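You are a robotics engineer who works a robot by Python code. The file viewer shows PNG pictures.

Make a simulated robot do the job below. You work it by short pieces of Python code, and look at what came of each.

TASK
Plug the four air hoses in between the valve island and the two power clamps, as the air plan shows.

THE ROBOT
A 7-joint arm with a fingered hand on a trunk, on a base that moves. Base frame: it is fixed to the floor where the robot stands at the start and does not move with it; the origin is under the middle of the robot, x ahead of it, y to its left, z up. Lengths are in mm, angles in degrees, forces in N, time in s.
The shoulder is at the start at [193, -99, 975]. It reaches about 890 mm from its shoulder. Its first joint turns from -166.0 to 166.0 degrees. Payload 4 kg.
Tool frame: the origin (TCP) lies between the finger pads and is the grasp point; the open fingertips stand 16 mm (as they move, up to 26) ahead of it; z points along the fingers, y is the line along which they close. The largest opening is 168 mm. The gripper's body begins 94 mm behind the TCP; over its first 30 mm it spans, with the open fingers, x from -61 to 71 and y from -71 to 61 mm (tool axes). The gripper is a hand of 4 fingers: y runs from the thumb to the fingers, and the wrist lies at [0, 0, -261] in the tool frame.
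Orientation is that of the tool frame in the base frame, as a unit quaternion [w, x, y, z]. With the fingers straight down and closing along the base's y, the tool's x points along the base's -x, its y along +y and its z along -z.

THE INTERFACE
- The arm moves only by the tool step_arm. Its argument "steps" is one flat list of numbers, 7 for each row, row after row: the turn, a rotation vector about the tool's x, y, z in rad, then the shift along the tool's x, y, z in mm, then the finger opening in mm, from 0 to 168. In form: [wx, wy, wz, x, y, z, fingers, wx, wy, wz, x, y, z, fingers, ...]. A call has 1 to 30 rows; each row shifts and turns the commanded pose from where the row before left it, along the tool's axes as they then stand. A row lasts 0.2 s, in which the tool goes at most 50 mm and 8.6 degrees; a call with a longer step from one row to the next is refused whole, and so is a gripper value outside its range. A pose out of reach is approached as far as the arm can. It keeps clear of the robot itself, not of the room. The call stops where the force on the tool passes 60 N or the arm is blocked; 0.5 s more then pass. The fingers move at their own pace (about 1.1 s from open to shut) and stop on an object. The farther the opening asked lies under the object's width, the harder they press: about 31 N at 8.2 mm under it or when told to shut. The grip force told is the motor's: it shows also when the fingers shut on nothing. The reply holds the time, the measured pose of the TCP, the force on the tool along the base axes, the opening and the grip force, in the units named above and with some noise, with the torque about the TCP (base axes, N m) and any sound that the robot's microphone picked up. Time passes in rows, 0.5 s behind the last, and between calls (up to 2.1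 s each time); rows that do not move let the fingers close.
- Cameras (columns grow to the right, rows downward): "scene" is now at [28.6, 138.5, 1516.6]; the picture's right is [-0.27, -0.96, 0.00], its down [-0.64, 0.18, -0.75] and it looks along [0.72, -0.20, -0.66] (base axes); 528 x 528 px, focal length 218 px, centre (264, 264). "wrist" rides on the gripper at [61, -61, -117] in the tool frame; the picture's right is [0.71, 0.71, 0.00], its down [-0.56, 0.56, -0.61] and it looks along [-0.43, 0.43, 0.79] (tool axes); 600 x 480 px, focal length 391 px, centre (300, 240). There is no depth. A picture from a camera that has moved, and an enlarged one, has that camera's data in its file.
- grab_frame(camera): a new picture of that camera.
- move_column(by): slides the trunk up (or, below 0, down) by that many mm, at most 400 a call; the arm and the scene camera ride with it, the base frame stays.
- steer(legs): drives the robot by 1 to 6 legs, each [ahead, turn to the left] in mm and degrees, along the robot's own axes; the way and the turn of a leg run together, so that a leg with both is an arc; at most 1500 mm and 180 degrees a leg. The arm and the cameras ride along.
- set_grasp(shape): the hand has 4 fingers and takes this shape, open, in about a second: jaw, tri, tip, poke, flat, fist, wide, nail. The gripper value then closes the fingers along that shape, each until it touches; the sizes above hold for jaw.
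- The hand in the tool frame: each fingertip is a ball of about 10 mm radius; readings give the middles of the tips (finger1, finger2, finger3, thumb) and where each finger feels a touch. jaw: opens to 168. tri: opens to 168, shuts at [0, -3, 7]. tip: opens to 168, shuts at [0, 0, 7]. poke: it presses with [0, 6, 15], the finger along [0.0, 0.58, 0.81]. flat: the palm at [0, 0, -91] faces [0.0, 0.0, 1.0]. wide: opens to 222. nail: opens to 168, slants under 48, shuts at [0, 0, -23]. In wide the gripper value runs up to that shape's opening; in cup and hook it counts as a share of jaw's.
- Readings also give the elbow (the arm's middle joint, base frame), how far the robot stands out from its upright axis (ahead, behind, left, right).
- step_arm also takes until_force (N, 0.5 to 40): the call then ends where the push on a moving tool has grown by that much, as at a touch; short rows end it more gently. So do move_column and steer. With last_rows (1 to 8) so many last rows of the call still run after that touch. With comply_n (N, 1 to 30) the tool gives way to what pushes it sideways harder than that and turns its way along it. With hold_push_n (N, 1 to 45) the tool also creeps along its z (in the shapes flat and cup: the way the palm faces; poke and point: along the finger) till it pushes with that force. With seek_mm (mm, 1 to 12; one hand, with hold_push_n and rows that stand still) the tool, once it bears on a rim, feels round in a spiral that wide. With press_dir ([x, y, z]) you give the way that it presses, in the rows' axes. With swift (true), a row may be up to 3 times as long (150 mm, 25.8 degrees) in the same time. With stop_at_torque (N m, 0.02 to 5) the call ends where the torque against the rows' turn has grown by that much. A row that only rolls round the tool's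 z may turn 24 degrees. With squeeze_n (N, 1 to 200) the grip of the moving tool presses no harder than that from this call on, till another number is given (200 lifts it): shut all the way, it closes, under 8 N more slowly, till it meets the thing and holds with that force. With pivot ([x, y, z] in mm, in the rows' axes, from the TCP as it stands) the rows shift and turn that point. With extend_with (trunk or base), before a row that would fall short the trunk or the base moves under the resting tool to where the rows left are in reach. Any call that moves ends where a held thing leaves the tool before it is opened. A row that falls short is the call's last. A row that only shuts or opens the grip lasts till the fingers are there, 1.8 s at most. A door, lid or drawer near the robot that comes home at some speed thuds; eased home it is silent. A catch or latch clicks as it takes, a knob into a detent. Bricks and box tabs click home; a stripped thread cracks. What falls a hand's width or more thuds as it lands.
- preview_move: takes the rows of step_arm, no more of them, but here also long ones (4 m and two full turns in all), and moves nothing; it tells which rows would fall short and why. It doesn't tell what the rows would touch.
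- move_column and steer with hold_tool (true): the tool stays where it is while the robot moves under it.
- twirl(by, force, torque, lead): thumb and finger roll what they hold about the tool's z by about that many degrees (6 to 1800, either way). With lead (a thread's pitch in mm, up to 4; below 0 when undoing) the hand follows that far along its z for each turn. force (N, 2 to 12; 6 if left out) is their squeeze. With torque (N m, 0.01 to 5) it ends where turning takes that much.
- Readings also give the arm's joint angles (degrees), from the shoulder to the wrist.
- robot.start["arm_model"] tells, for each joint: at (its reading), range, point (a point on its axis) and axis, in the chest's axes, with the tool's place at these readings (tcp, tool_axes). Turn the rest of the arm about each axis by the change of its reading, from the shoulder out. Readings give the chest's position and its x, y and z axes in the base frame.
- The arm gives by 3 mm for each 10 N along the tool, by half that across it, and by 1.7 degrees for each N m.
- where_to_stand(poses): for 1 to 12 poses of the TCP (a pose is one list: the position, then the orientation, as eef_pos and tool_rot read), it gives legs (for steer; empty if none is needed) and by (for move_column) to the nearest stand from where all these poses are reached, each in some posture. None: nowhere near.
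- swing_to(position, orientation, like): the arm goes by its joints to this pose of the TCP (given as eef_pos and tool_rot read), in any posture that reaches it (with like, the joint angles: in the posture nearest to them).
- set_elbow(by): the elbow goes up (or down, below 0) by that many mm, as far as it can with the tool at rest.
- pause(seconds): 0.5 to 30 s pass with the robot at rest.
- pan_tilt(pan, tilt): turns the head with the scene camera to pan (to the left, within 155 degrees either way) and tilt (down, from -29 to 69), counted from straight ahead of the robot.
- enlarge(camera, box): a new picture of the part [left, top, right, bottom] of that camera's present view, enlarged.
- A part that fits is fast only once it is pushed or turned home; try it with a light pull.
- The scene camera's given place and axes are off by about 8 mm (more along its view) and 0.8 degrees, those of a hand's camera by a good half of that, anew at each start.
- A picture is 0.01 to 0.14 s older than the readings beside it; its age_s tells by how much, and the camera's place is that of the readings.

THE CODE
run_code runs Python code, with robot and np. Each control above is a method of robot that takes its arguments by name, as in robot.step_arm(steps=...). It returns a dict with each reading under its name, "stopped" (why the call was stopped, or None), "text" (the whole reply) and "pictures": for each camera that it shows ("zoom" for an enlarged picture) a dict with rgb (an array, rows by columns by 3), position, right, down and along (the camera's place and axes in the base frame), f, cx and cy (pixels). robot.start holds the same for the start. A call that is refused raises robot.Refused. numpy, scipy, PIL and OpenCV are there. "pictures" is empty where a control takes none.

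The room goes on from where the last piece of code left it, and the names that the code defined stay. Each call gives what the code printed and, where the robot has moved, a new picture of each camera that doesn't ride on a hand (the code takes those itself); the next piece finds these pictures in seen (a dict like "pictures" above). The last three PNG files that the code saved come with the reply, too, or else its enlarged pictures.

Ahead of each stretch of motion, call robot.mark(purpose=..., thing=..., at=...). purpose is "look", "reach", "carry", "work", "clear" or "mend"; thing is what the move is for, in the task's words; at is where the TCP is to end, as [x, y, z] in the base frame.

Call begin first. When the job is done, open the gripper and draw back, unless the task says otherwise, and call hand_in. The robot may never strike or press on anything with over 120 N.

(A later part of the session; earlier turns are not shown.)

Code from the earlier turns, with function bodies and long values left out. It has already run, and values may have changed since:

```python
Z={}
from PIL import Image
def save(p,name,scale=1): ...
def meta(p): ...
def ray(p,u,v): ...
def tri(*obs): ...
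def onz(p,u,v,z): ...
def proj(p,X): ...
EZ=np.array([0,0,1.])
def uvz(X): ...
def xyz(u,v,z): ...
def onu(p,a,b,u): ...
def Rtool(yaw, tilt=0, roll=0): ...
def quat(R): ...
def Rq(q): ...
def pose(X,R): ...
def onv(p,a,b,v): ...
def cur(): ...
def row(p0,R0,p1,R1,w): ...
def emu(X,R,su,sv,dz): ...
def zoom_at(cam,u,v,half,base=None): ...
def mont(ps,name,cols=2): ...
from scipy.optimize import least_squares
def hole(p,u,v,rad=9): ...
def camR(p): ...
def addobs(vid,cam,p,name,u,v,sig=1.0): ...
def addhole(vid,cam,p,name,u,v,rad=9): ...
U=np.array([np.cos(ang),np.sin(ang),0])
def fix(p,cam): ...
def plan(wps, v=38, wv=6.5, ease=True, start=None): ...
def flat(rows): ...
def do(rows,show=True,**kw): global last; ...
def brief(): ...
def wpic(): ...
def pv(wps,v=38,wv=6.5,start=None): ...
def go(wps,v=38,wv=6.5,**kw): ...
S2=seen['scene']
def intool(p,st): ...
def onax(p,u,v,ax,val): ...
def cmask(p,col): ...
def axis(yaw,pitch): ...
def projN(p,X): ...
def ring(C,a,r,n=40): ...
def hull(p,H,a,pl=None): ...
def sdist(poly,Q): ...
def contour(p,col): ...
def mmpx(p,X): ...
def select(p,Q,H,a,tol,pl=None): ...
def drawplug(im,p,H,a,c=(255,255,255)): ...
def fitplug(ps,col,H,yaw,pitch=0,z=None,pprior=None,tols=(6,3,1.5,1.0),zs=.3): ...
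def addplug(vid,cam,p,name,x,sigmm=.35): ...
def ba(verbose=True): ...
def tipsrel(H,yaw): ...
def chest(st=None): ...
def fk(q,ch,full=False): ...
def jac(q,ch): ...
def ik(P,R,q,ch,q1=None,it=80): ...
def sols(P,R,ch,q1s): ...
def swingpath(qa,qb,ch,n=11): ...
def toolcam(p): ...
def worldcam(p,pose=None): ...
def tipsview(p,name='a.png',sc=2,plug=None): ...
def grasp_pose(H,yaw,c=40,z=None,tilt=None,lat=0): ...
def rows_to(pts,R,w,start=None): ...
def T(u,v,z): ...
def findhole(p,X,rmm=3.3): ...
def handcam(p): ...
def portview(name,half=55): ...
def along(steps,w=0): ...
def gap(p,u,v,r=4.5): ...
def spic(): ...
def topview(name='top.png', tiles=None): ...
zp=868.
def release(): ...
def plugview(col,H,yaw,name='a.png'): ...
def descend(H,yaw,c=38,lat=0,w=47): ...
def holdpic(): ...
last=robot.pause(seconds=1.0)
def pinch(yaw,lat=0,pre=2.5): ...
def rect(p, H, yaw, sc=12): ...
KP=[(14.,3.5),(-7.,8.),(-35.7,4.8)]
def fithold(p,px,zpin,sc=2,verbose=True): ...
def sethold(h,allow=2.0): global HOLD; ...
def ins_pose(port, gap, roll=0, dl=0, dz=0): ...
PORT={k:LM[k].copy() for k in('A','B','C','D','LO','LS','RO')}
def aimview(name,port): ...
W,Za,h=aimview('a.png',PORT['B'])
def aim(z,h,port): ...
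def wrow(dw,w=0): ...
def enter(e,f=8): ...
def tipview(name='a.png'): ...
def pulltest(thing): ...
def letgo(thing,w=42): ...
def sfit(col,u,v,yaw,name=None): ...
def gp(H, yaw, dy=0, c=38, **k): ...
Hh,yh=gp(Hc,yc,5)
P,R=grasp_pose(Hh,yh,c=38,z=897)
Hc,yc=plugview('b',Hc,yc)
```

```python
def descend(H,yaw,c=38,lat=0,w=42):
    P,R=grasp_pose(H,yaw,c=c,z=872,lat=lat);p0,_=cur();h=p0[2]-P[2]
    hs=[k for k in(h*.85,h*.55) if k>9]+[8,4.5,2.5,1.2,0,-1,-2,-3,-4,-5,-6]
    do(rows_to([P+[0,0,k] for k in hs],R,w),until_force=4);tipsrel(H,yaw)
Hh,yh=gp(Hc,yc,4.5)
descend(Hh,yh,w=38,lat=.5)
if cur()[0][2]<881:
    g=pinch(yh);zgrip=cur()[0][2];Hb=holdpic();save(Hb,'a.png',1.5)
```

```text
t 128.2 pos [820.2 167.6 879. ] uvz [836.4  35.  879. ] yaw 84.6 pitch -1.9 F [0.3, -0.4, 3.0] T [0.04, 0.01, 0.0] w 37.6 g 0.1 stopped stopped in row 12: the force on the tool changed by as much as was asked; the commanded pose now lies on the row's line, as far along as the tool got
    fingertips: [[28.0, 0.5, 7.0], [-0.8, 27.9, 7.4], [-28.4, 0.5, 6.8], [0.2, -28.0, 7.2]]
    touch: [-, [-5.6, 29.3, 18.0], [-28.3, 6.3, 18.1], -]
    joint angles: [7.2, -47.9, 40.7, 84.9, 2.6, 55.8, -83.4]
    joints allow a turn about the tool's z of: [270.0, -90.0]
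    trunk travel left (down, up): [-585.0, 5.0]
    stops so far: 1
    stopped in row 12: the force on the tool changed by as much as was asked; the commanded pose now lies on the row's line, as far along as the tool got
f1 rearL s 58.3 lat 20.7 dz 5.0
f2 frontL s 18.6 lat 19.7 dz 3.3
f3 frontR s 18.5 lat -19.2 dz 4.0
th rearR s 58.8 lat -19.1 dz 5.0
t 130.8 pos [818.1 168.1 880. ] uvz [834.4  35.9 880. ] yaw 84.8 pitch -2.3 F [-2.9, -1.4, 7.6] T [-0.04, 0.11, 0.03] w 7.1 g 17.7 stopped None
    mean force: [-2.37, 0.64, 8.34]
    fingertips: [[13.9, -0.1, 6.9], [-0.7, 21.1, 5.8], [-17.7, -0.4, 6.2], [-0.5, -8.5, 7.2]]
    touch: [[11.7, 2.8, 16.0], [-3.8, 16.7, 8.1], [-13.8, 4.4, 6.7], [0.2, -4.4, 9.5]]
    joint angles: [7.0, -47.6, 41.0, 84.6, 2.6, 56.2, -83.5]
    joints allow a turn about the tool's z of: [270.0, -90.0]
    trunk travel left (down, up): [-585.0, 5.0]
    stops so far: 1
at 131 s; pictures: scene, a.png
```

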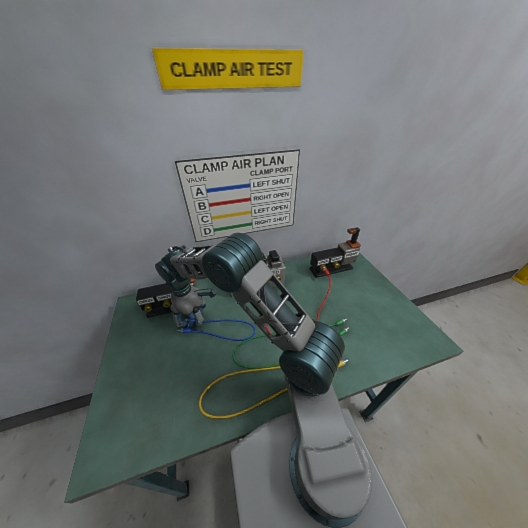

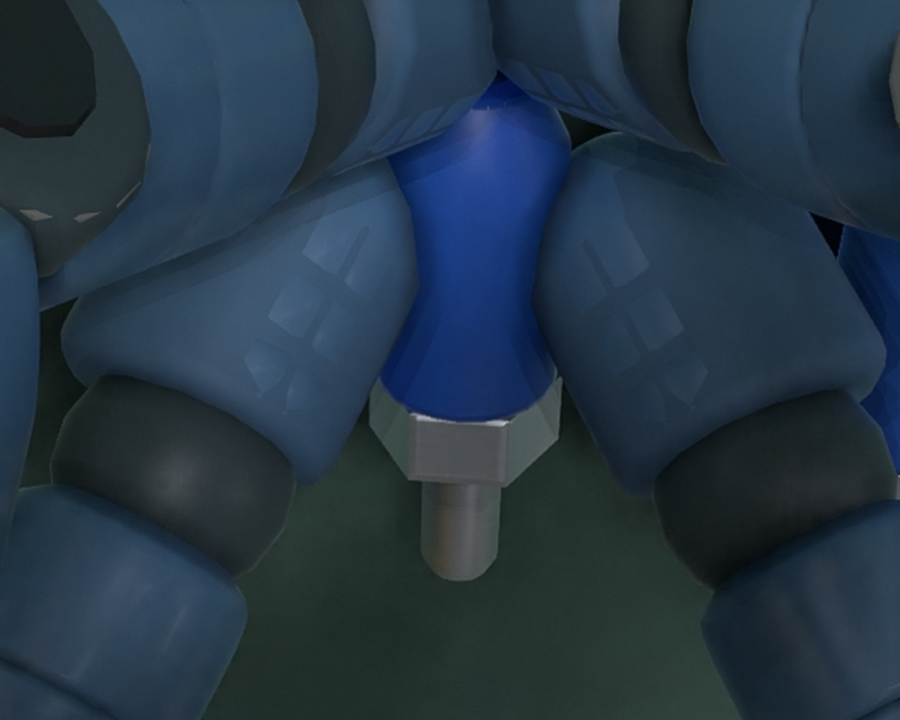

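```python
def lift(back=0):
    p0,R0=cur()
    do([[0]*6+[0]]*2+rows_to([p0+[0,0,k]-U*back*max(k-9,0)/36 for k in(3,9,19,32,45)],R0,0))
    z=holdpic();save(z,'b.png',2);return z
robot.mark(purpose='carry',thing='blue air hose, first plug, to valve A',at=[float(t) for t in ins_pose(PORT['A'],12)[0]])
Hl=lift(18)
```

```text
t 132.7 pos [809.5 167.3 906.2] uvz [825.8  36.4 906.2] yaw 84.7 pitch -2.0 F [-0.3, -0.5, -1.4] T [0.01, -0.03, 0.02] w 0.0 g 0.2 stopped stopped in row 7: the held thing left the tool; the commanded pose is now the measured one
    fingertips: [[11.8, 1.2, 8.7], [0.1, 15.0, 6.3], [-15.4, 0.8, 5.8], [0.1, -8.6, 7.6]]
    joint angles: [7.2, -48.6, 36.4, 86.4, 2.9, 58.8, -82.9]
    joints allow a turn about the tool's z of: [260.0, -90.0]
    trunk travel left (down, up): [-585.0, 5.0]
    stops so far: 1
    stopped in row 7: the held thing left the tool; the commanded pose is now the measured one
at 133 s; pictures: scene, b.png
```

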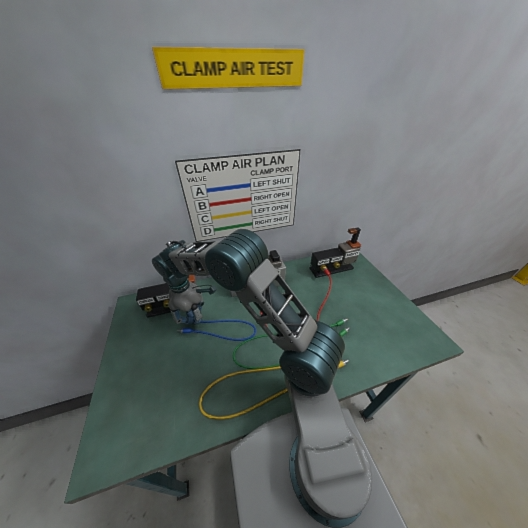

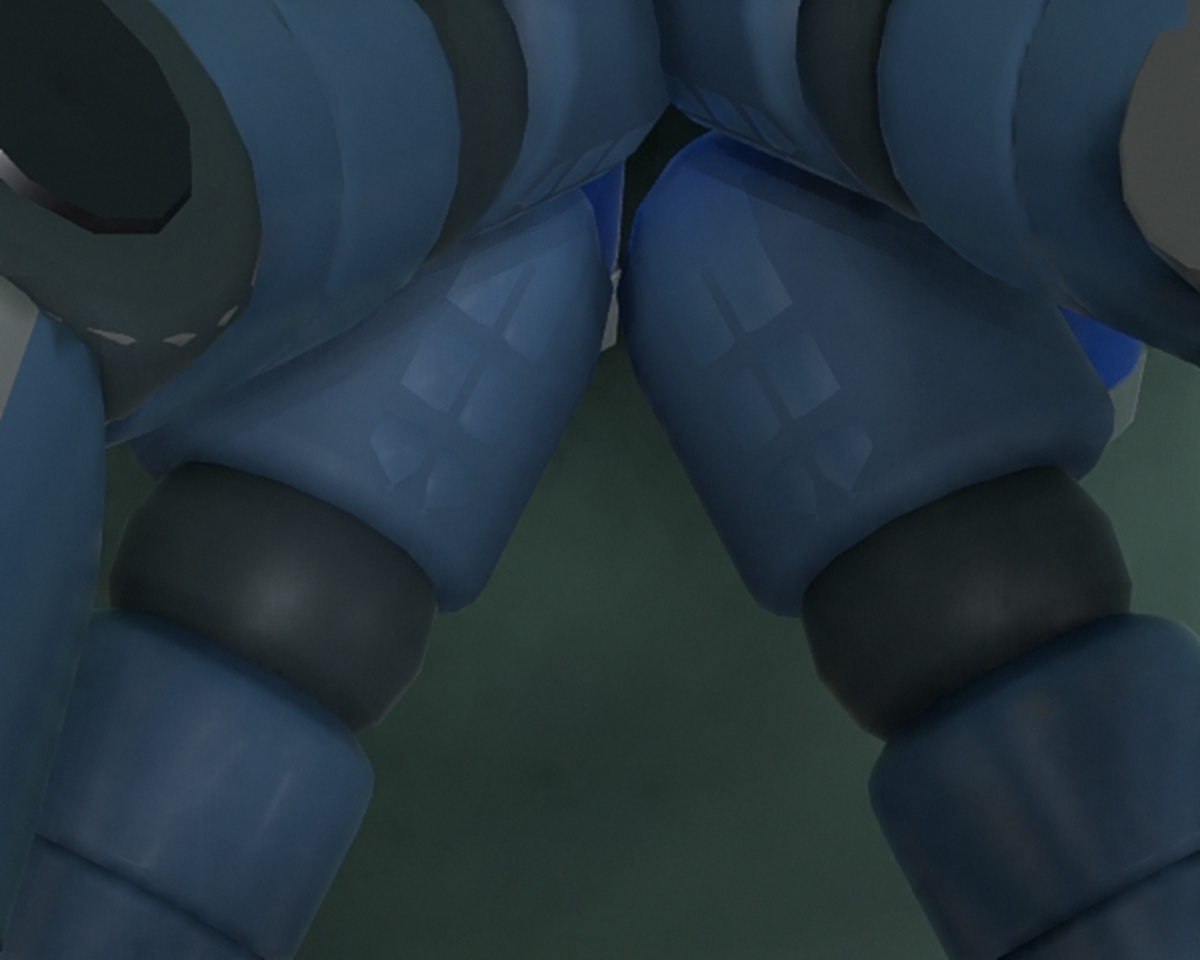

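```python
robot.mark(purpose='mend',thing='slipped blue plug',at=[float(t) for t in cur()[0]])
do([[0]*6+[40],[0]*6+[40]])
Hc,yc=plugview('b',Hc,yc);tipsrel(Hc,yc);print(uvz(Hc))
```

```text
t 133.8 pos [809.7 167.4 906.1] uvz [826.   36.5 906.1] yaw 84.7 pitch -2.0 F [0.4, -0.5, 0.0] T [-0.03, 0.03, 0.02] w 39.2 g 0.0 stopped None
    mean force: [-0.07, -0.01, 0.13]
    fingertips: [[29.3, 0.5, 7.0], [0.0, 29.8, 6.9], [-28.7, 0.2, 7.5], [-0.7, -29.4, 7.6]]
    joint angles: [7.2, -48.6, 36.4, 86.4, 2.9, 58.8, -82.9]
    joints allow a turn about the tool's z of: [260.0, -90.0]
    trunk travel left (down, up): [-585.0, 5.0]
    stops so far: 1
plug [821.3 205.1 868.   81.7   0. ] 11.1 [362] moved [-4.9 -0.6  0.4]
f1 rearL s 60.7 lat 26.0 dz 31.7
f2 frontL s 19.3 lat 28.2 dz 30.4
f3 frontR s 17.9 lat -13.0 dz 30.0
th rearR s 58.5 lat -16.3 dz 31.3
[843.5  71.9 868. ]
at 134 s; pictures: scene, a.png
```

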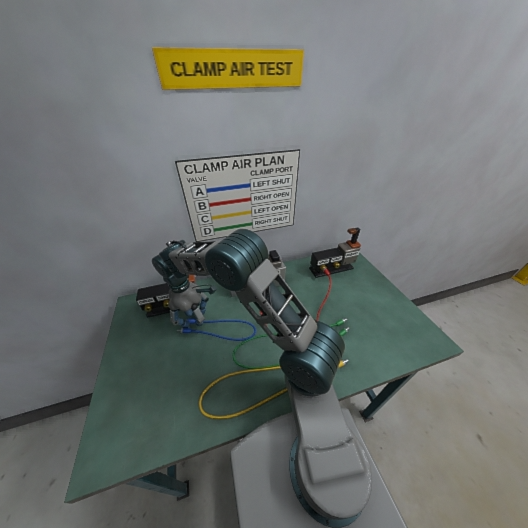

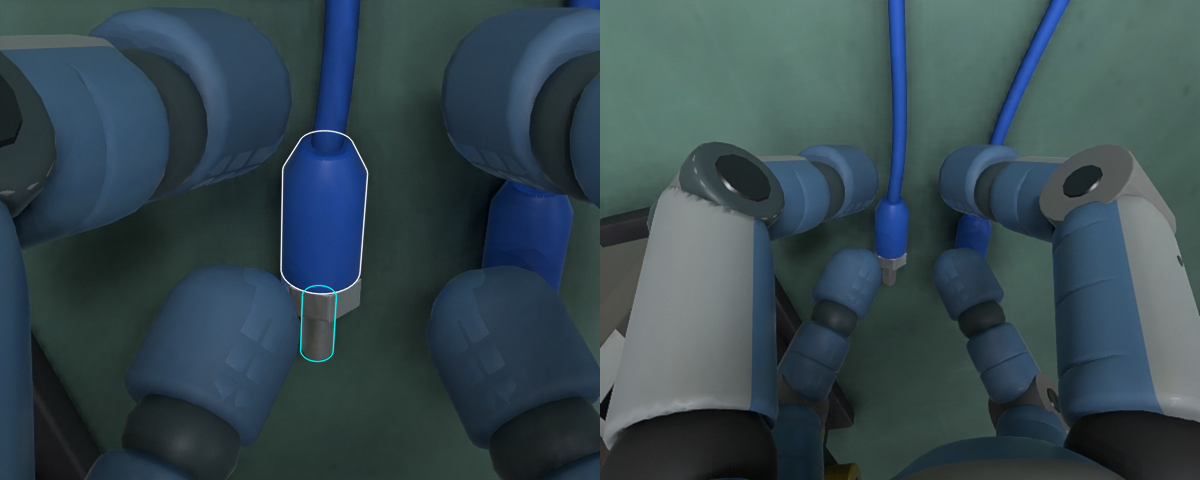

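```python
TILT=-6
robot.mark(purpose='reach',thing='blue air hose, first plug',at=[float(t) for t in grasp_pose(Hc,yc,c=40,z=873)[0]])
descend(Hc,yc,c=40,w=40,lat=-.3)
if cur()[0][2]<883:
    g=pinch(yc,pre=3.5);zgrip=cur()[0][2];Hb=holdpic();save(Hb,'a.png',1.5)
```

```text
t 136.4 pos [815.  167.4 880.1] uvz [831.2  35.7 880.1] yaw 81.6 pitch -5.7 F [0.1, -1.0, 0.3] T [0.01, -0.01, 0.02] w 40.0 g 0.0 stopped stopped in row 9: the force on the tool changed by as much as was asked; the commanded pose now lies on the row's line, as far along as the tool got
    fingertips: [[29.3, 0.5, 7.0], [0.1, 29.5, 7.7], [-28.7, 0.2, 7.5], [-0.7, -29.4, 7.6]]
    touch: [-, [-5.6, 30.3, 17.4], -, -]
    joint angles: [4.2, -46.0, 41.8, 82.8, 6.3, 60.1, -82.6]
    joints allow a turn about the tool's z of: [260.0, -90.0]
    trunk travel left (down, up): [-585.0, 5.0]
    stops so far: 1
    stopped in row 9: the force on the tool changed by as much as was asked; the commanded pose now lies on the row's line, as far along as the tool got
f1 rearL s 59.2 lat 21.9 dz 7.2
f2 frontL s 18.3 lat 21.7 dz 2.3
f3 frontR s 18.7 lat -19.3 dz 2.6
th rearR s 59.3 lat -20.4 dz 6.6
t 138.8 pos [815.9 166.3 878.6] uvz [832.   34.4 878.6] yaw 81.9 pitch -5.6 F [0.6, 0.6, 6.4] T [0.02, 0.03, 0.03] w 5.8 g 17.9 stopped None
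    mean force: [-0.46, 1.65, 6.51]
    fingertips: [[10.4, -0.5, 8.1], [-0.5, 19.8, 5.2], [-19.2, 0.0, 6.0], [0.2, -9.2, 8.4]]
    touch: [-, [-5.6, 16.0, 6.7], [-14.9, 4.1, 6.0], -]
    joint angles: [4.3, -45.9, 42.1, 82.8, 6.3, 59.8, -82.6]
    joints allow a turn about the tool's z of: [260.0, -90.0]
    trunk travel left (down, up): [-585.0, 5.0]
    stops so far: 1
at 139 s; pictures: scene, a.png
```

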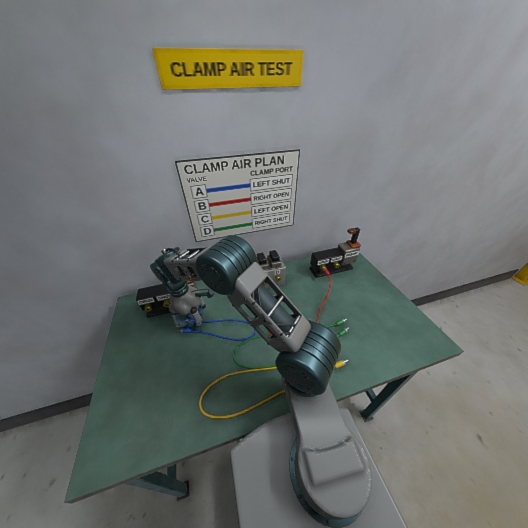

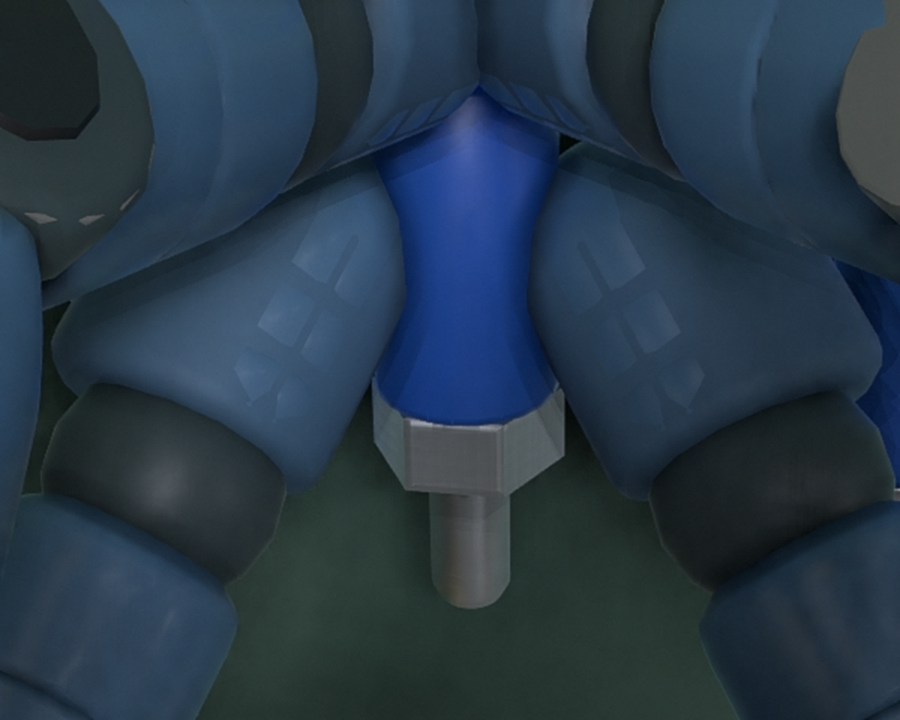

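```python
def fit2(p,nip,front,zpin,yaw=0,sc=2):
    q=handcam(p)
    def res(x):
        a=axis(yaw,x[3]);up=axis(yaw,x[3]+90);pts=np.array([x[:3]+a*s+up*r for s,r in KP[:2]])
        return np.concatenate([(projN(q,pts)-np.array([nip,front])/sc).ravel()*[1,1,.3,1],[(x[2]+a[2]/a[0]*(13.5-x[0])-zpin)/.1]])
    x=least_squares(res,[38,0,-9,0]).x;print('H',x[:3],'pitch %.1f'%x[3]);return x
fit2(Z['w8'],(608,751),(612,601),-9.6)
fit2(Za,(602,604),(583,413),-10.4,2.5)
for zpin in(-8,-9):fit2(Hb,(471,608),(467,427),zpin,0,1.5)
p0,R0=cur();Z['s8']=zoom_at('scene',*proj(fix(S2,'scene'),p0+axis(yc,0)*25-[0,0,10]),20);save(Z['s8'],'c.png',1.5)
```

```text
H [36.9  0.4 -7.8] pitch 4.4
H [37.   2.2 -7.9] pitch 6.1
H [34.6  1.4 -2. ] pitch 16.0
H [35.4  1.4 -2.6] pitch 16.3
at 139 s; pictures: c.png
```

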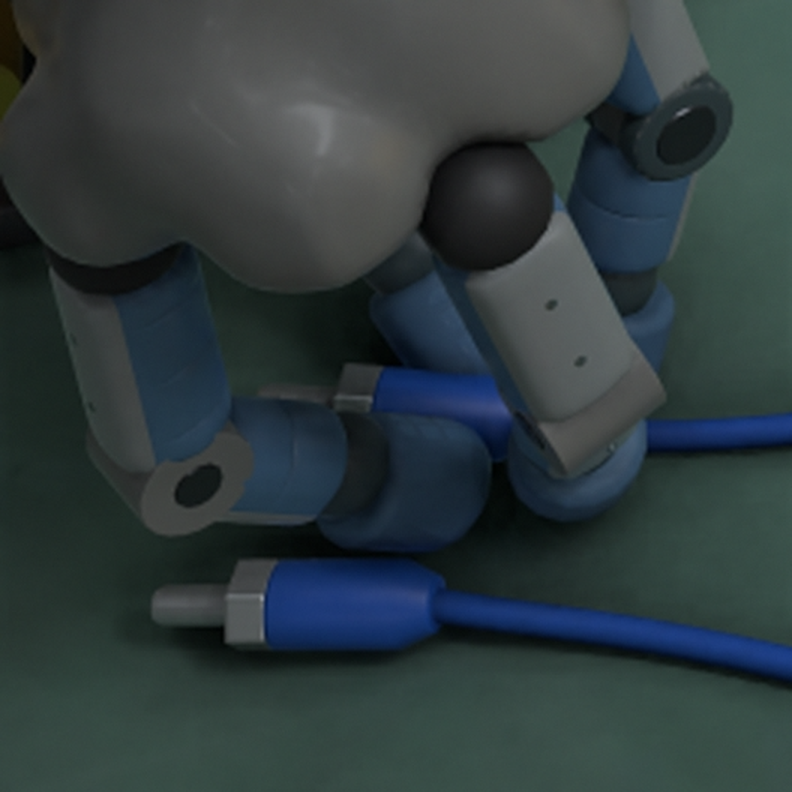

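```python
robot.mark(purpose='mend',thing='tipped grip on the blue plug',at=[float(t) for t in cur()[0]])
TILT=0
p0,R0=cur()
do([wrow(EZ*2,40),wrow(EZ*1,40)],show=False)
p0,R0=cur();do([row(p0,R0,p0+EZ*1,Rtool(yc,0),40)],show=False)
Hc,yc=plugview('b',Hc,yc);tipsrel(Hc,yc)
```

```text
plug [823.2 202.8 867.2  82.4  -0. ] 14.4 [382] moved [ 1.8 -2.3 -0.7]
f1 rearL s 57.5 lat 21.7 dz 7.6
f2 frontL s 16.0 lat 22.4 dz 5.2
f3 frontR s 15.7 lat -21.3 dz 6.3
th rearR s 58.6 lat -20.2 dz 6.0
at 141 s; pictures: scene, a.png
```

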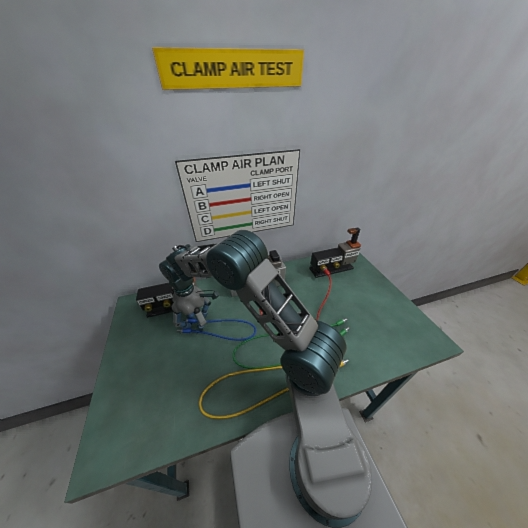

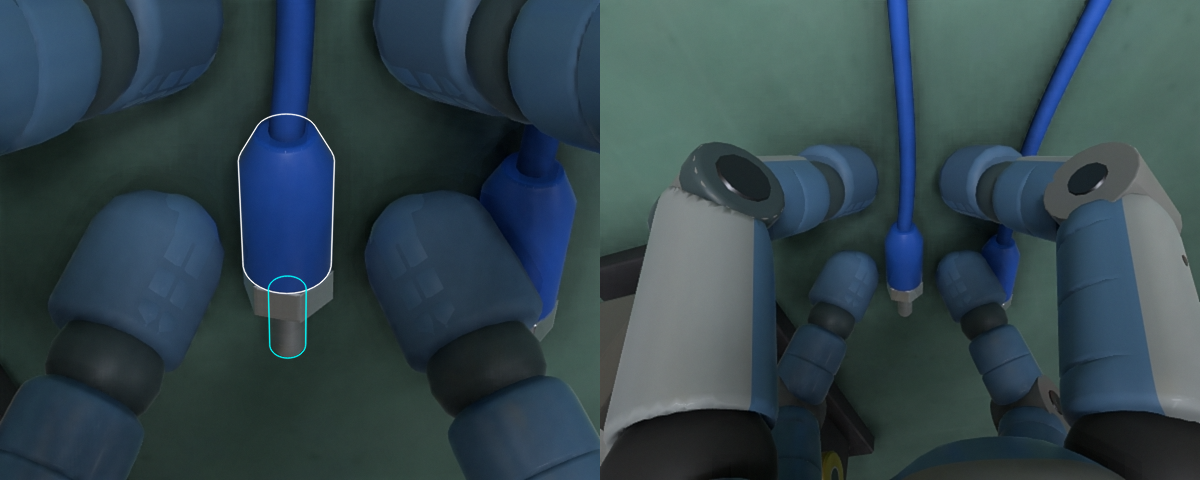

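```python
P,R=grasp_pose(Hc,yc,c=39,z=871,tilt=.7)
do(rows_to([P+[0,0,k] for k in(2,1,0,-1,-2,-3,-4,-5)],R,40),until_force=4);tipsrel(Hc,yc)
g=pinch(yc,pre=1.5);zgrip=cur()[0][2];Hb=holdpic();save(Hb,'a.png',2)
```

```text
t 142.6 pos [816.8 165.2 878.1] uvz [832.7  33.2 878.1] yaw 82.6 pitch 0.6 F [0.3, 0.0, 0.7] T [-0.01, 0.02, 0.0] w 40.2 g 0.1 stopped stopped in row 7: the force on the tool changed by as much as was asked; the commanded pose now lies on the row's line, as far along as the tool got
    fingertips: [[28.8, -0.1, 5.2], [0.4, 30.1, 7.5], [-28.0, 0.7, 7.2], [0.1, -29.7, 6.3]]
    touch: [-, -, -, [6.1, -30.7, 17.3]]
    joint angles: [8.8, -48.0, 38.8, 88.3, -0.7, 52.4, -80.1]
    joints allow a turn about the tool's z of: [260.0, -90.0]
    trunk travel left (down, up): [-585.0, 5.0]
    stops so far: 1
    stopped in row 7: the force on the tool changed by as much as was asked; the commanded pose now lies on the row's line, as far along as the tool got
f1 rearL s 58.5 lat 21.6 dz 5.5
f2 frontL s 17.1 lat 23.0 dz 3.6
f3 frontR s 17.7 lat -17.9 dz 3.8
th rearR s 59.1 lat -19.6 dz 4.3
t 145.1 pos [815.1 161.9 879.5] uvz [830.5  30.2 879.5] yaw 82.4 pitch 0.5 F [-0.3, -2.5, 8.6] T [-0.03, -0.02, -0.02] w 7.3 g 4.8 stopped None
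    mean force: [0.27, -2.17, 6.98]
    fingertips: [[13.2, 0.3, 7.8], [-0.4, 18.2, 4.4], [-19.0, 0.4, 5.1], [0.1, -10.4, 7.8]]
    touch: [[11.8, -6.3, 14.0], [-4.7, 14.1, 9.3], [-15.1, 4.2, 9.2], -]
    joint angles: [8.8, -47.8, 38.7, 88.3, -1.0, 52.9, -79.9]
    joints allow a turn about the tool's z of: [260.0, -90.0]
    trunk travel left (down, up): [-585.0, 5.0]
    stops so far: 1
t 145.6 pos [815.1 161.9 879.5] uvz [830.5  30.2 879.5] yaw 82.4 pitch 0.6 F [-0.6, -2.3, 7.8] T [-0.01, 0.01, 0.01] w 6.9 g 4.6 stopped None
    mean force: [-0.71, -2.87, 7.82]
    fingertips: [[13.2, 0.3, 7.8], [-0.4, 18.2, 4.4], [-19.0, 0.4, 5.1], [0.1, -10.4, 7.8]]
    touch: [-, [-5.3, 13.5, 9.2], [-15.4, 4.3, 9.6], [2.6, -9.9, 14.6]]
    joint angles: [8.9, -47.9, 38.6, 88.4, -1.1, 52.7, -79.9]
    joints allow a turn about the tool's z of: [260.0, -90.0]
    trunk travel left (down, up): [-585.0, 5.0]
    stops so far: 1
t 146.1 pos [815.1 161.8 879.5] uvz [830.5  30.1 879.5] yaw 82.4 pitch 0.6 F [0.1, -2.8, 8.6] T [-0.06, 0.0, -0.01] w 6.9 g 5.4 stopped None
    mean force: [-0.26, -2.65, 8.08]
    fingertips: [[13.2, 0.3, 7.8], [-0.4, 18.2, 4.4], [-19.0, 0.4, 5.1], [0.1, -10.4, 7.8]]
    touch: [-, [-5.2, 14.2, 9.2], [-15.2, 4.1, 8.9], [2.5, -10.5, 14.6]]
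    joint angles: [8.9, -47.9, 38.6, 88.4, -1.1, 52.7, -79.9]
    joints allow a turn about the tool's z of: [260.0, -90.0]
    trunk travel left (down, up): [-585.0, 5.0]
    stops so far: 1
t 146.6 pos [815.1 161.8 879.5] uvz [830.5  30.1 879.5] yaw 82.4 pitch 0.6 F [-0.7, -2.2, 7.7] T [-0.04, -0.01, 0.0] w 6.9 g 4.2 stopped None
    mean force: [-1.02, -2.55, 7.31]
    fingertips: [[13.2, 0.3, 7.8], [-0.4, 18.2, 4.4], [-19.0, 0.4, 5.1], [0.1, -10.4, 7.8]]
    touch: [-, [-5.3, 13.8, 8.8], [-15.3, 4.0, 9.4], [2.7, -10.4, 15.0]]
    joint angles: [8.9, -47.9, 38.6, 88.4, -1.1, 52.7, -79.9]
    joints allow a turn about the tool's z of: [260.0, -90.0]
    trunk travel left (down, up): [-585.0, 5.0]
    stops so far: 1
at 147 s; pictures: scene, a.png
```

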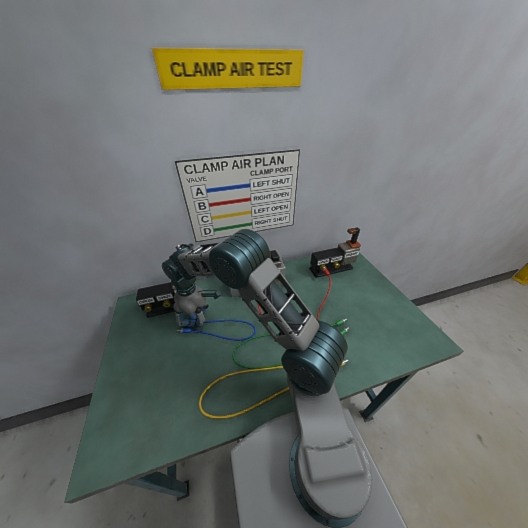

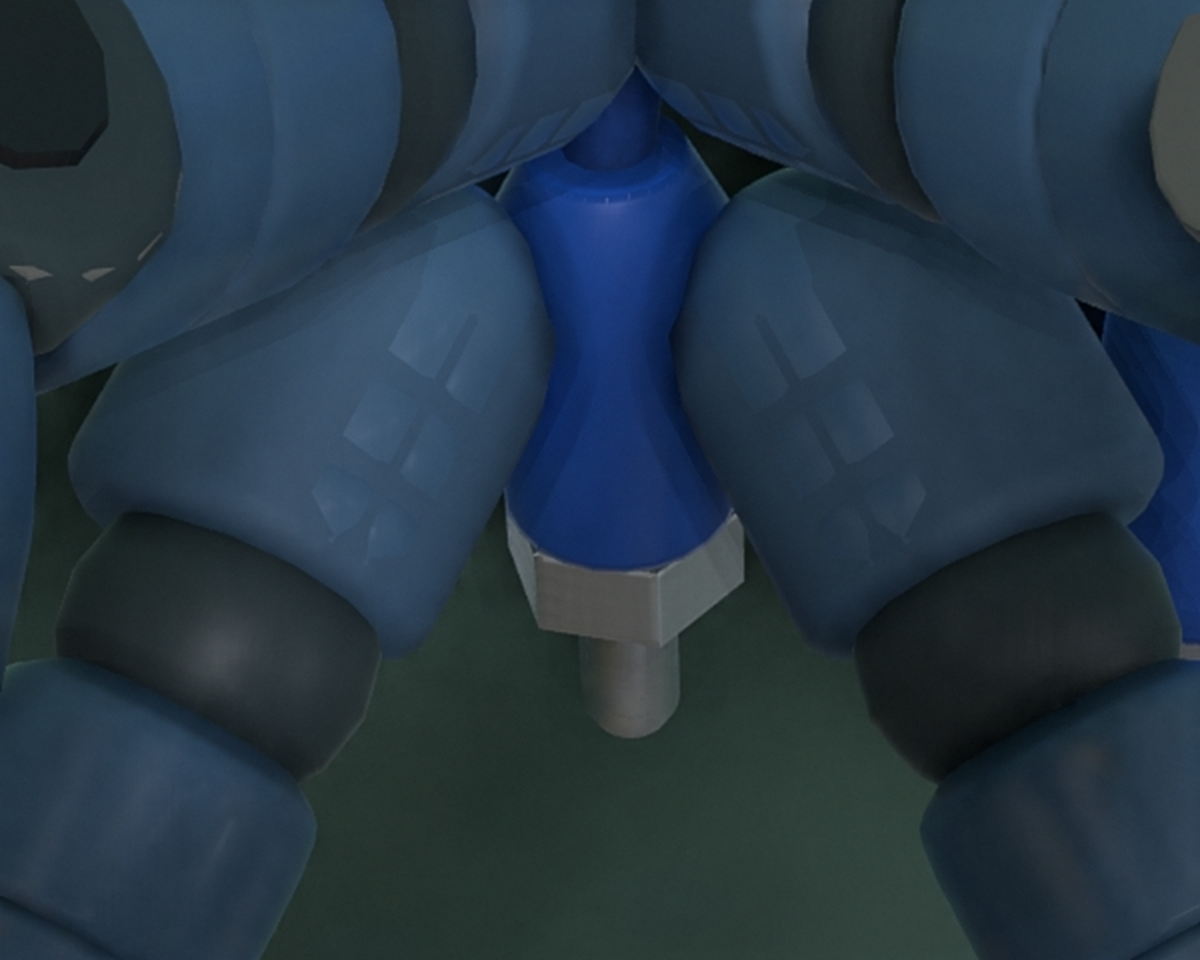

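```python
def lift(back=0):
    p0,R0=cur()
    do(rows_to([p0+[0,0,k]-U*back*max(k-12,0)/33 for k in(1.5,3.5,6.5,12,21,33,45)],R0,0))
    z=holdpic();save(z,'b.png',2);return z
robot.mark(purpose='carry',thing='blue air hose, first plug, to valve A',at=[float(t) for t in ins_pose(PORT['A'],12)[0]])
Hl=lift(14)
```

```text
t 148.5 pos [804.4 160.3 920.9] uvz [819.7  30.3 920.9] yaw 82.4 pitch 0.7 F [0.1, -1.0, 0.2] T [-0.01, 0.02, -0.02] w 6.7 g 4.8 stopped None
    fingertips: [[13.2, 0.3, 7.8], [0.3, 17.5, 5.2], [-17.8, 0.0, 4.8], [0.1, -10.4, 7.8]]
    touch: [-, [-4.5, 13.7, 9.2], [-13.1, 4.8, 9.2], -]
    joint angles: [8.8, -48.8, 32.3, 89.8, -1.2, 57.6, -78.7]
    joints allow a turn about the tool's z of: [260.0, -90.0]
    trunk travel left (down, up): [-585.0, 5.0]
    stops so far: 1
at 149 s; pictures: scene, b.png
```

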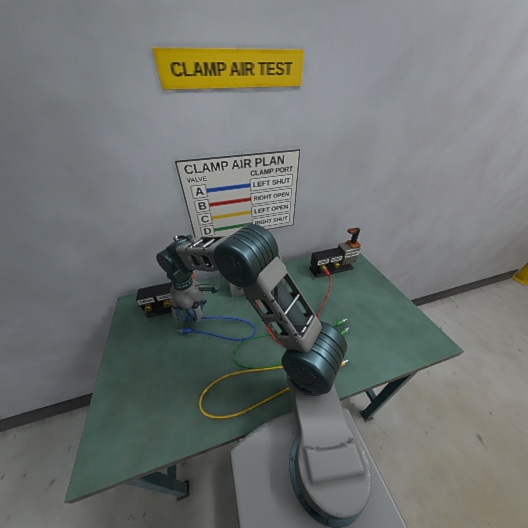

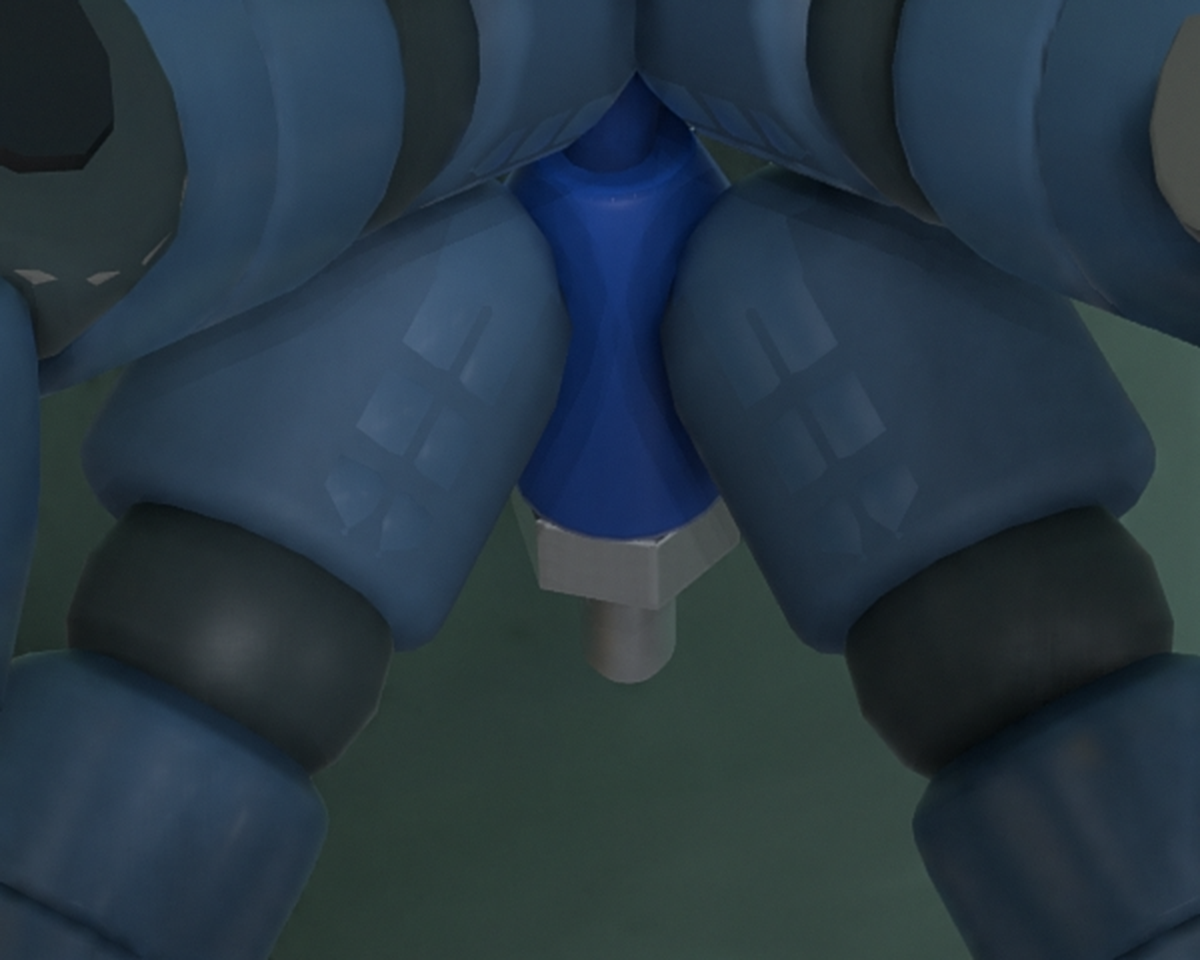

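```python
robot.mark(purpose='mend',thing='sagging grip on the blue plug',at=[815,163,879])
p0,R0=cur();P=T(831,31,882)
do(rows_to([P+[0,0,26]-U*4,P+[0,0,14],P+[0,0,6],P+[0,0,2],P,P-[0,0,1],P-[0,0,2]],R0,0),until_force=2.5)
do([[0]*6+[40],[0]*6+[40]],show=False)
Hc,yc=plugview('b',Hc,yc);tipsrel(Hc,yc)
```

```text
t 151.2 pos [814.3 163.9 880.9] uvz [830.   32.3 880.9] yaw 82.4 pitch 0.7 F [0.6, 1.0, 2.5] T [0.06, 0.0, -0.02] w 6.7 g 4.9 stopped None
    fingertips: [[13.2, 0.3, 7.8], [0.3, 17.5, 5.2], [-17.8, 0.0, 4.8], [0.1, -10.4, 7.8]]
    touch: [-, [-5.1, 13.0, 9.6], [-12.8, 5.1, 8.7], -]
    joint angles: [8.4, -47.5, 38.0, 88.9, -1.2, 52.7, -79.7]
    joints allow a turn about the tool's z of: [260.0, -90.0]
    trunk travel left (down, up): [-585.0, 5.0]
    stops so far: 1
plug [819.2 208.  868.   83.3   0. ] 10.6 [368] moved [-4.   5.2  0.7]
f1 rearL s 63.3 lat 21.0 dz 6.7
f2 frontL s 23.0 lat 19.6 dz 7.2
f3 frontR s 22.3 lat -22.0 dz 7.0
th rearR s 64.5 lat -20.7 dz 6.5
at 152 s; pictures: scene, a.png
```

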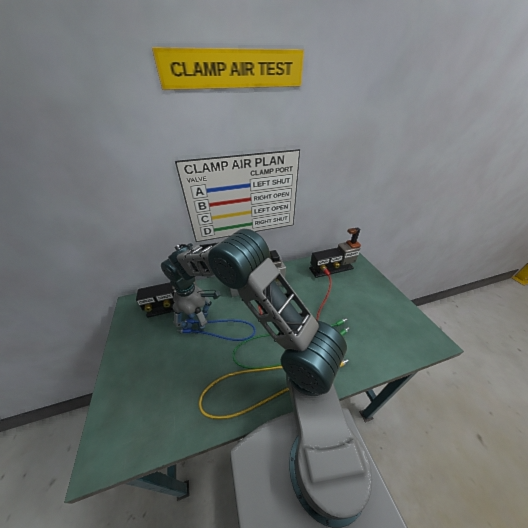

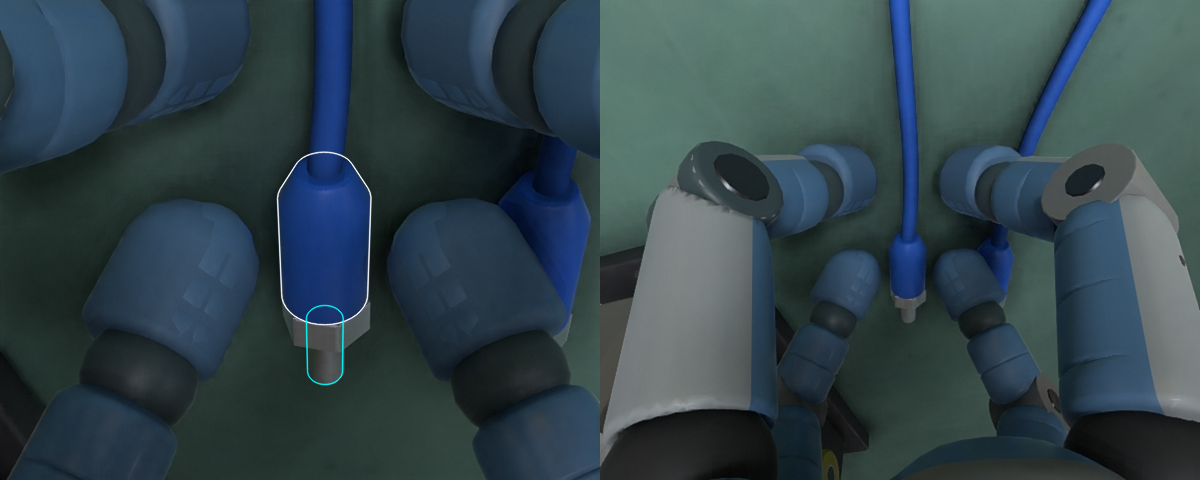

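```python
TILT=-1
P,R=grasp_pose(Hc,yc,c=37.5,z=871)
do(rows_to([P+[0,0,k] for k in(3,2,1,0,-1,-2,-3,-4,-5)],R,40),until_force=4);tipsrel(Hc,yc)
p0,R0=cur();do([row(p0,R0,p0-[0,0,2],R0,23)]+[[0]*6+[23]]*8,squeeze_n=18)
zgrip=cur()[0][2];Hb=holdpic();save(Hb,'a.png',2)
```

```text
t 154.3 pos [817.  169.5 879.1] uvz [833.6  37.4 879.1] yaw 83.4 pitch -1.1 F [0.1, -0.4, -0.1] T [0.03, 0.0, 0.01] w 41.4 g 0.0 stopped stopped in row 7: the force on the tool changed by as much as was asked; the commanded pose now lies on the row's line, as far along as the tool got
    fingertips: [[29.0, 0.7, 7.0], [-0.3, 30.3, 5.6], [-28.9, -0.4, 5.9], [-0.1, -29.2, 6.9]]
    touch: [-, -, [-30.2, 5.8, 18.1], -]
    joint angles: [6.5, -46.8, 39.7, 86.7, 1.1, 54.5, -81.3]
    joints allow a turn about the tool's z of: [260.0, -90.0]
    trunk travel left (down, up): [-585.0, 5.0]
    stops so far: 1
    stopped in row 7: the force on the tool changed by as much as was asked; the commanded pose now lies on the row's line, as far along as the tool got
f1 rearL s 58.7 lat 18.7 dz 4.5
f2 frontL s 17.0 lat 19.0 dz 5.1
f3 frontR s 18.4 lat -23.0 dz 4.8
th rearR s 59.2 lat -23.0 dz 4.6
t 156.8 pos [816.2 170.2 878.9] uvz [832.9  38.2 878.9] yaw 83.4 pitch -1.1 F [-0.7, -0.5, 3.9] T [0.05, -0.02, 0.0] w 23.0 g 0.1 stopped stopped in row 9: the held thing left the tool; the commanded pose is now the measured one
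    mean force: [0.27, 0.56, 3.42]
    fingertips: [[23.1, 0.9, 8.1], [-0.6, 21.9, 7.1], [-22.5, -0.1, 7.1], [-0.4, -21.3, 6.9]]
    touch: [-, [-5.8, 18.4, 11.5], [-17.8, 6.0, 12.1], -]
    joint angles: [6.6, -46.8, 39.6, 86.8, 1.1, 54.6, -81.3]
    joints allow a turn about the tool's z of: [260.0, -90.0]
    trunk travel left (down, up): [-585.0, 5.0]
    stops so far: 1
    stopped in row 9: the held thing left the tool; the commanded pose is now the measured one
at 157 s; pictures: scene, a.png
```

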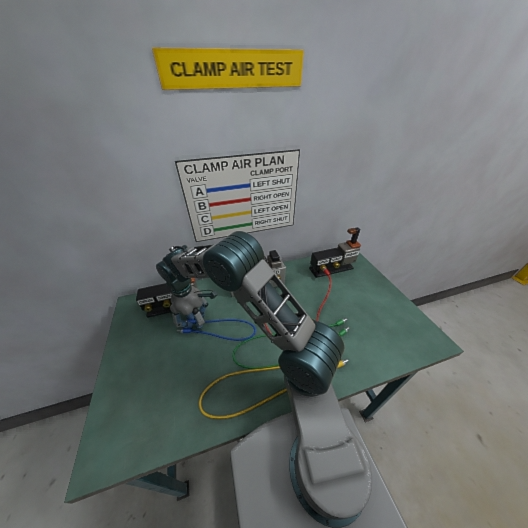

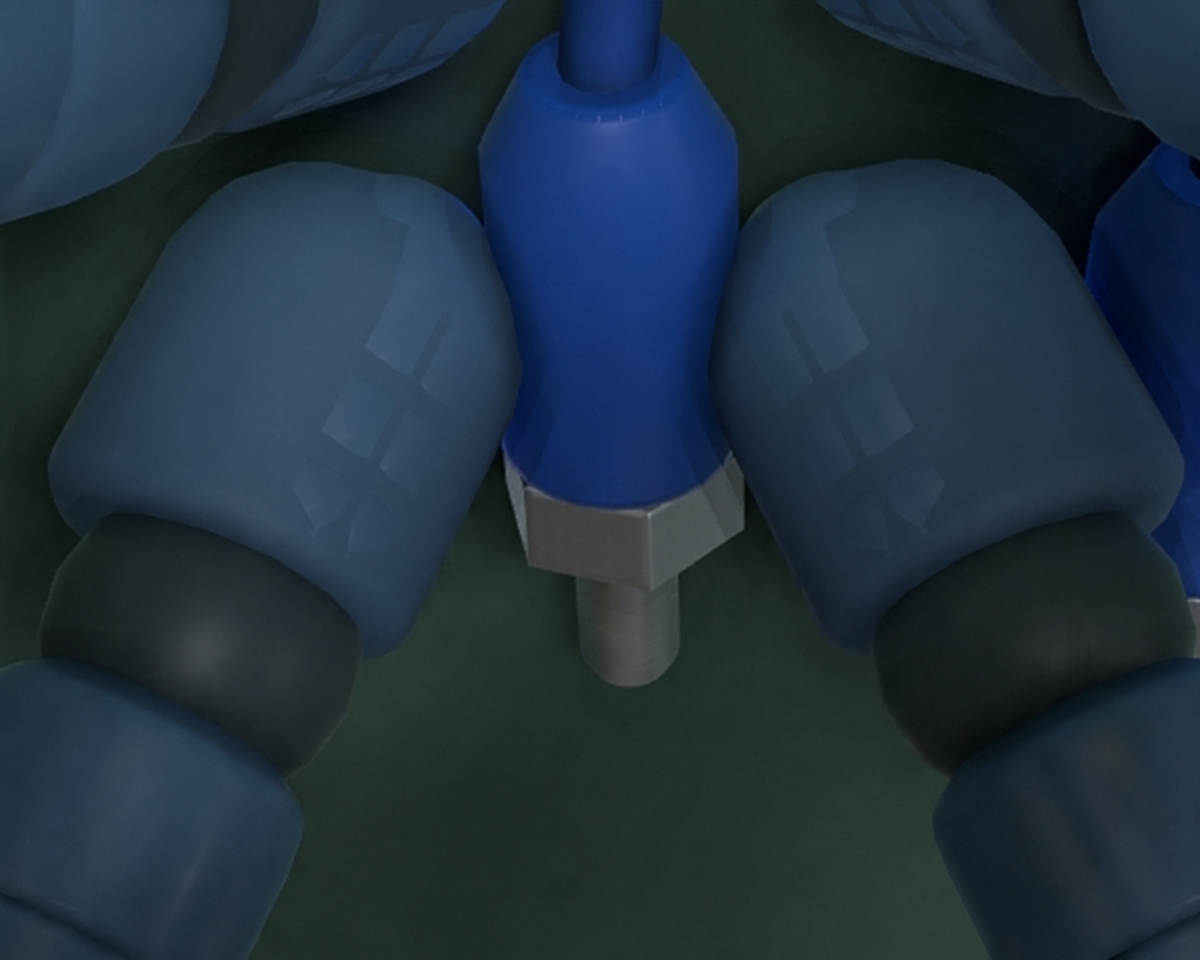

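```python
p0,R0=cur();do([row(p0,R0,p0-[0,0,1.5],R0,15)]+[[0]*6+[15]]*7,squeeze_n=18)
zgrip=cur()[0][2];Hb=holdpic();save(Hb,'a.png',2)
```

```text
t 158.5 pos [816.8 170.4 878.7] uvz [833.5  38.3 878.7] yaw 83.4 pitch -1.0 F [0.7, 0.5, 4.0] T [0.02, -0.03, -0.01] w 21.9 g 18.5 stopped None
    mean force: [0.28, 0.53, 4.42]
    fingertips: [[7.0, 0.2, -0.1], [-0.7, 18.1, 5.4], [-19.7, -0.2, 6.2], [0.5, -11.5, 2.4]]
    touch: [[3.1, -1.2, 4.9], [-5.3, 14.0, 6.7], [-16.3, 3.5, 8.9], [0.6, -5.1, 4.3]]
    joint angles: [6.5, -46.8, 39.8, 86.7, 1.1, 54.4, -81.3]
    joints allow a turn about the tool's z of: [260.0, -90.0]
    trunk travel left (down, up): [-585.0, 5.0]
    stops so far: 1
at 159 s; pictures: scene, a.png
```

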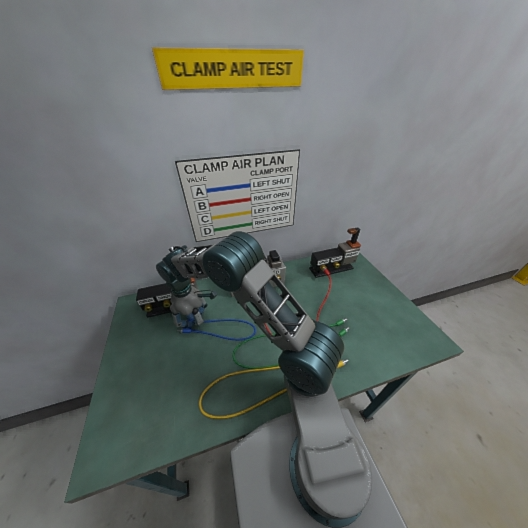

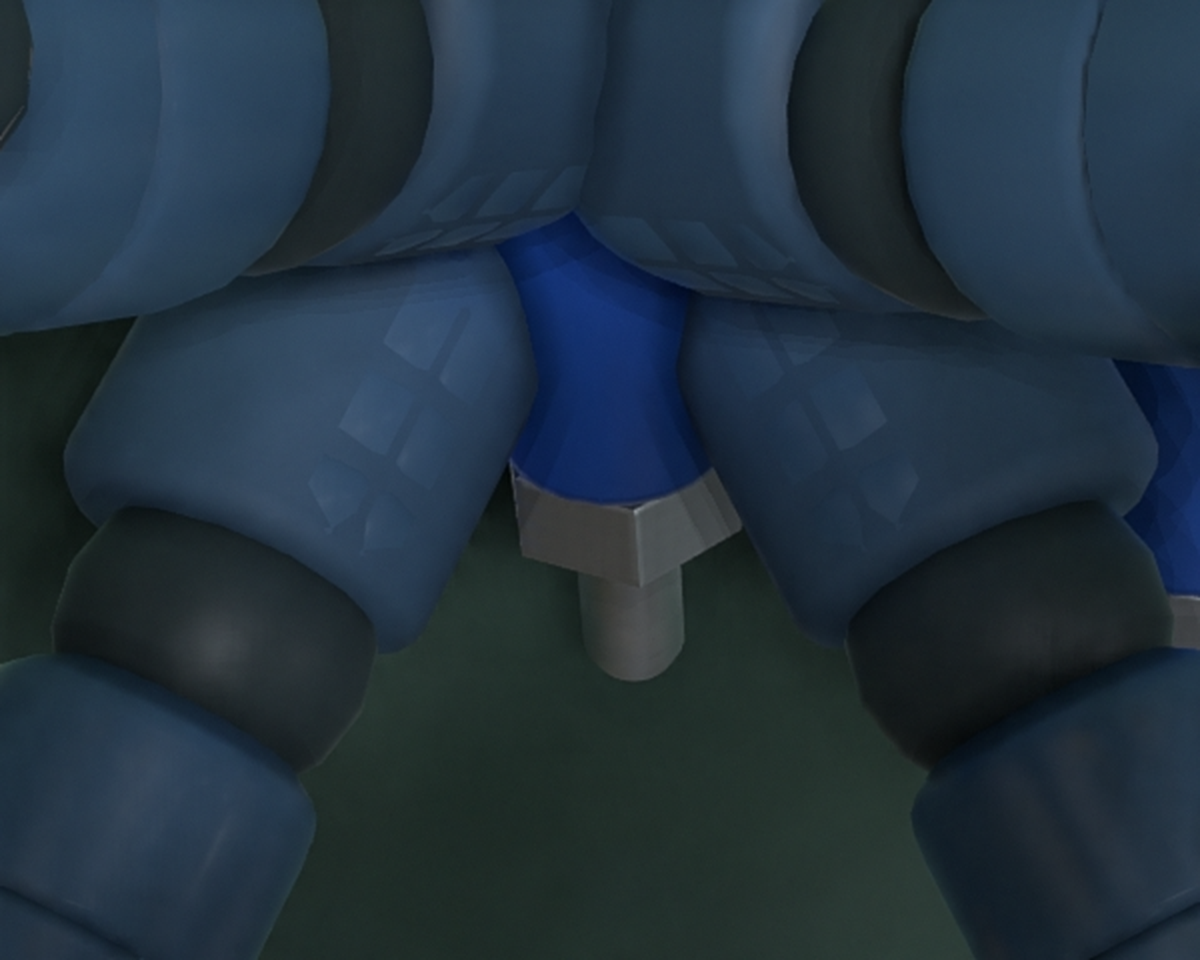

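```python
robot.mark(purpose='carry',thing='blue air hose, first plug, to valve A',at=[float(t) for t in ins_pose(PORT['A'],12)[0]])
Hl=lift(14)
```

```text
t 160.4 pos [801.9 169.3 920.8] uvz [818.6  39.6 920.8] yaw 83.4 pitch -1.1 F [0.6, 0.3, -0.1] T [-0.03, 0.03, 0.0] w 20.1 g 13.0 stopped None
    fingertips: [[6.3, -0.2, 0.4], [-0.3, 18.4, 5.8], [-19.8, 0.0, 7.0], [0.5, -11.5, 2.4]]
    touch: [-, [-4.5, 13.3, 7.4], [-16.3, 4.1, 8.9], -]
    joint angles: [6.5, -47.9, 33.2, 88.3, 1.3, 59.4, -80.3]
    joints allow a turn about the tool's z of: [260.0, -90.0]
    trunk travel left (down, up): [-585.0, 5.0]
    stops so far: 1
at 160 s; pictures: scene, b.png
```

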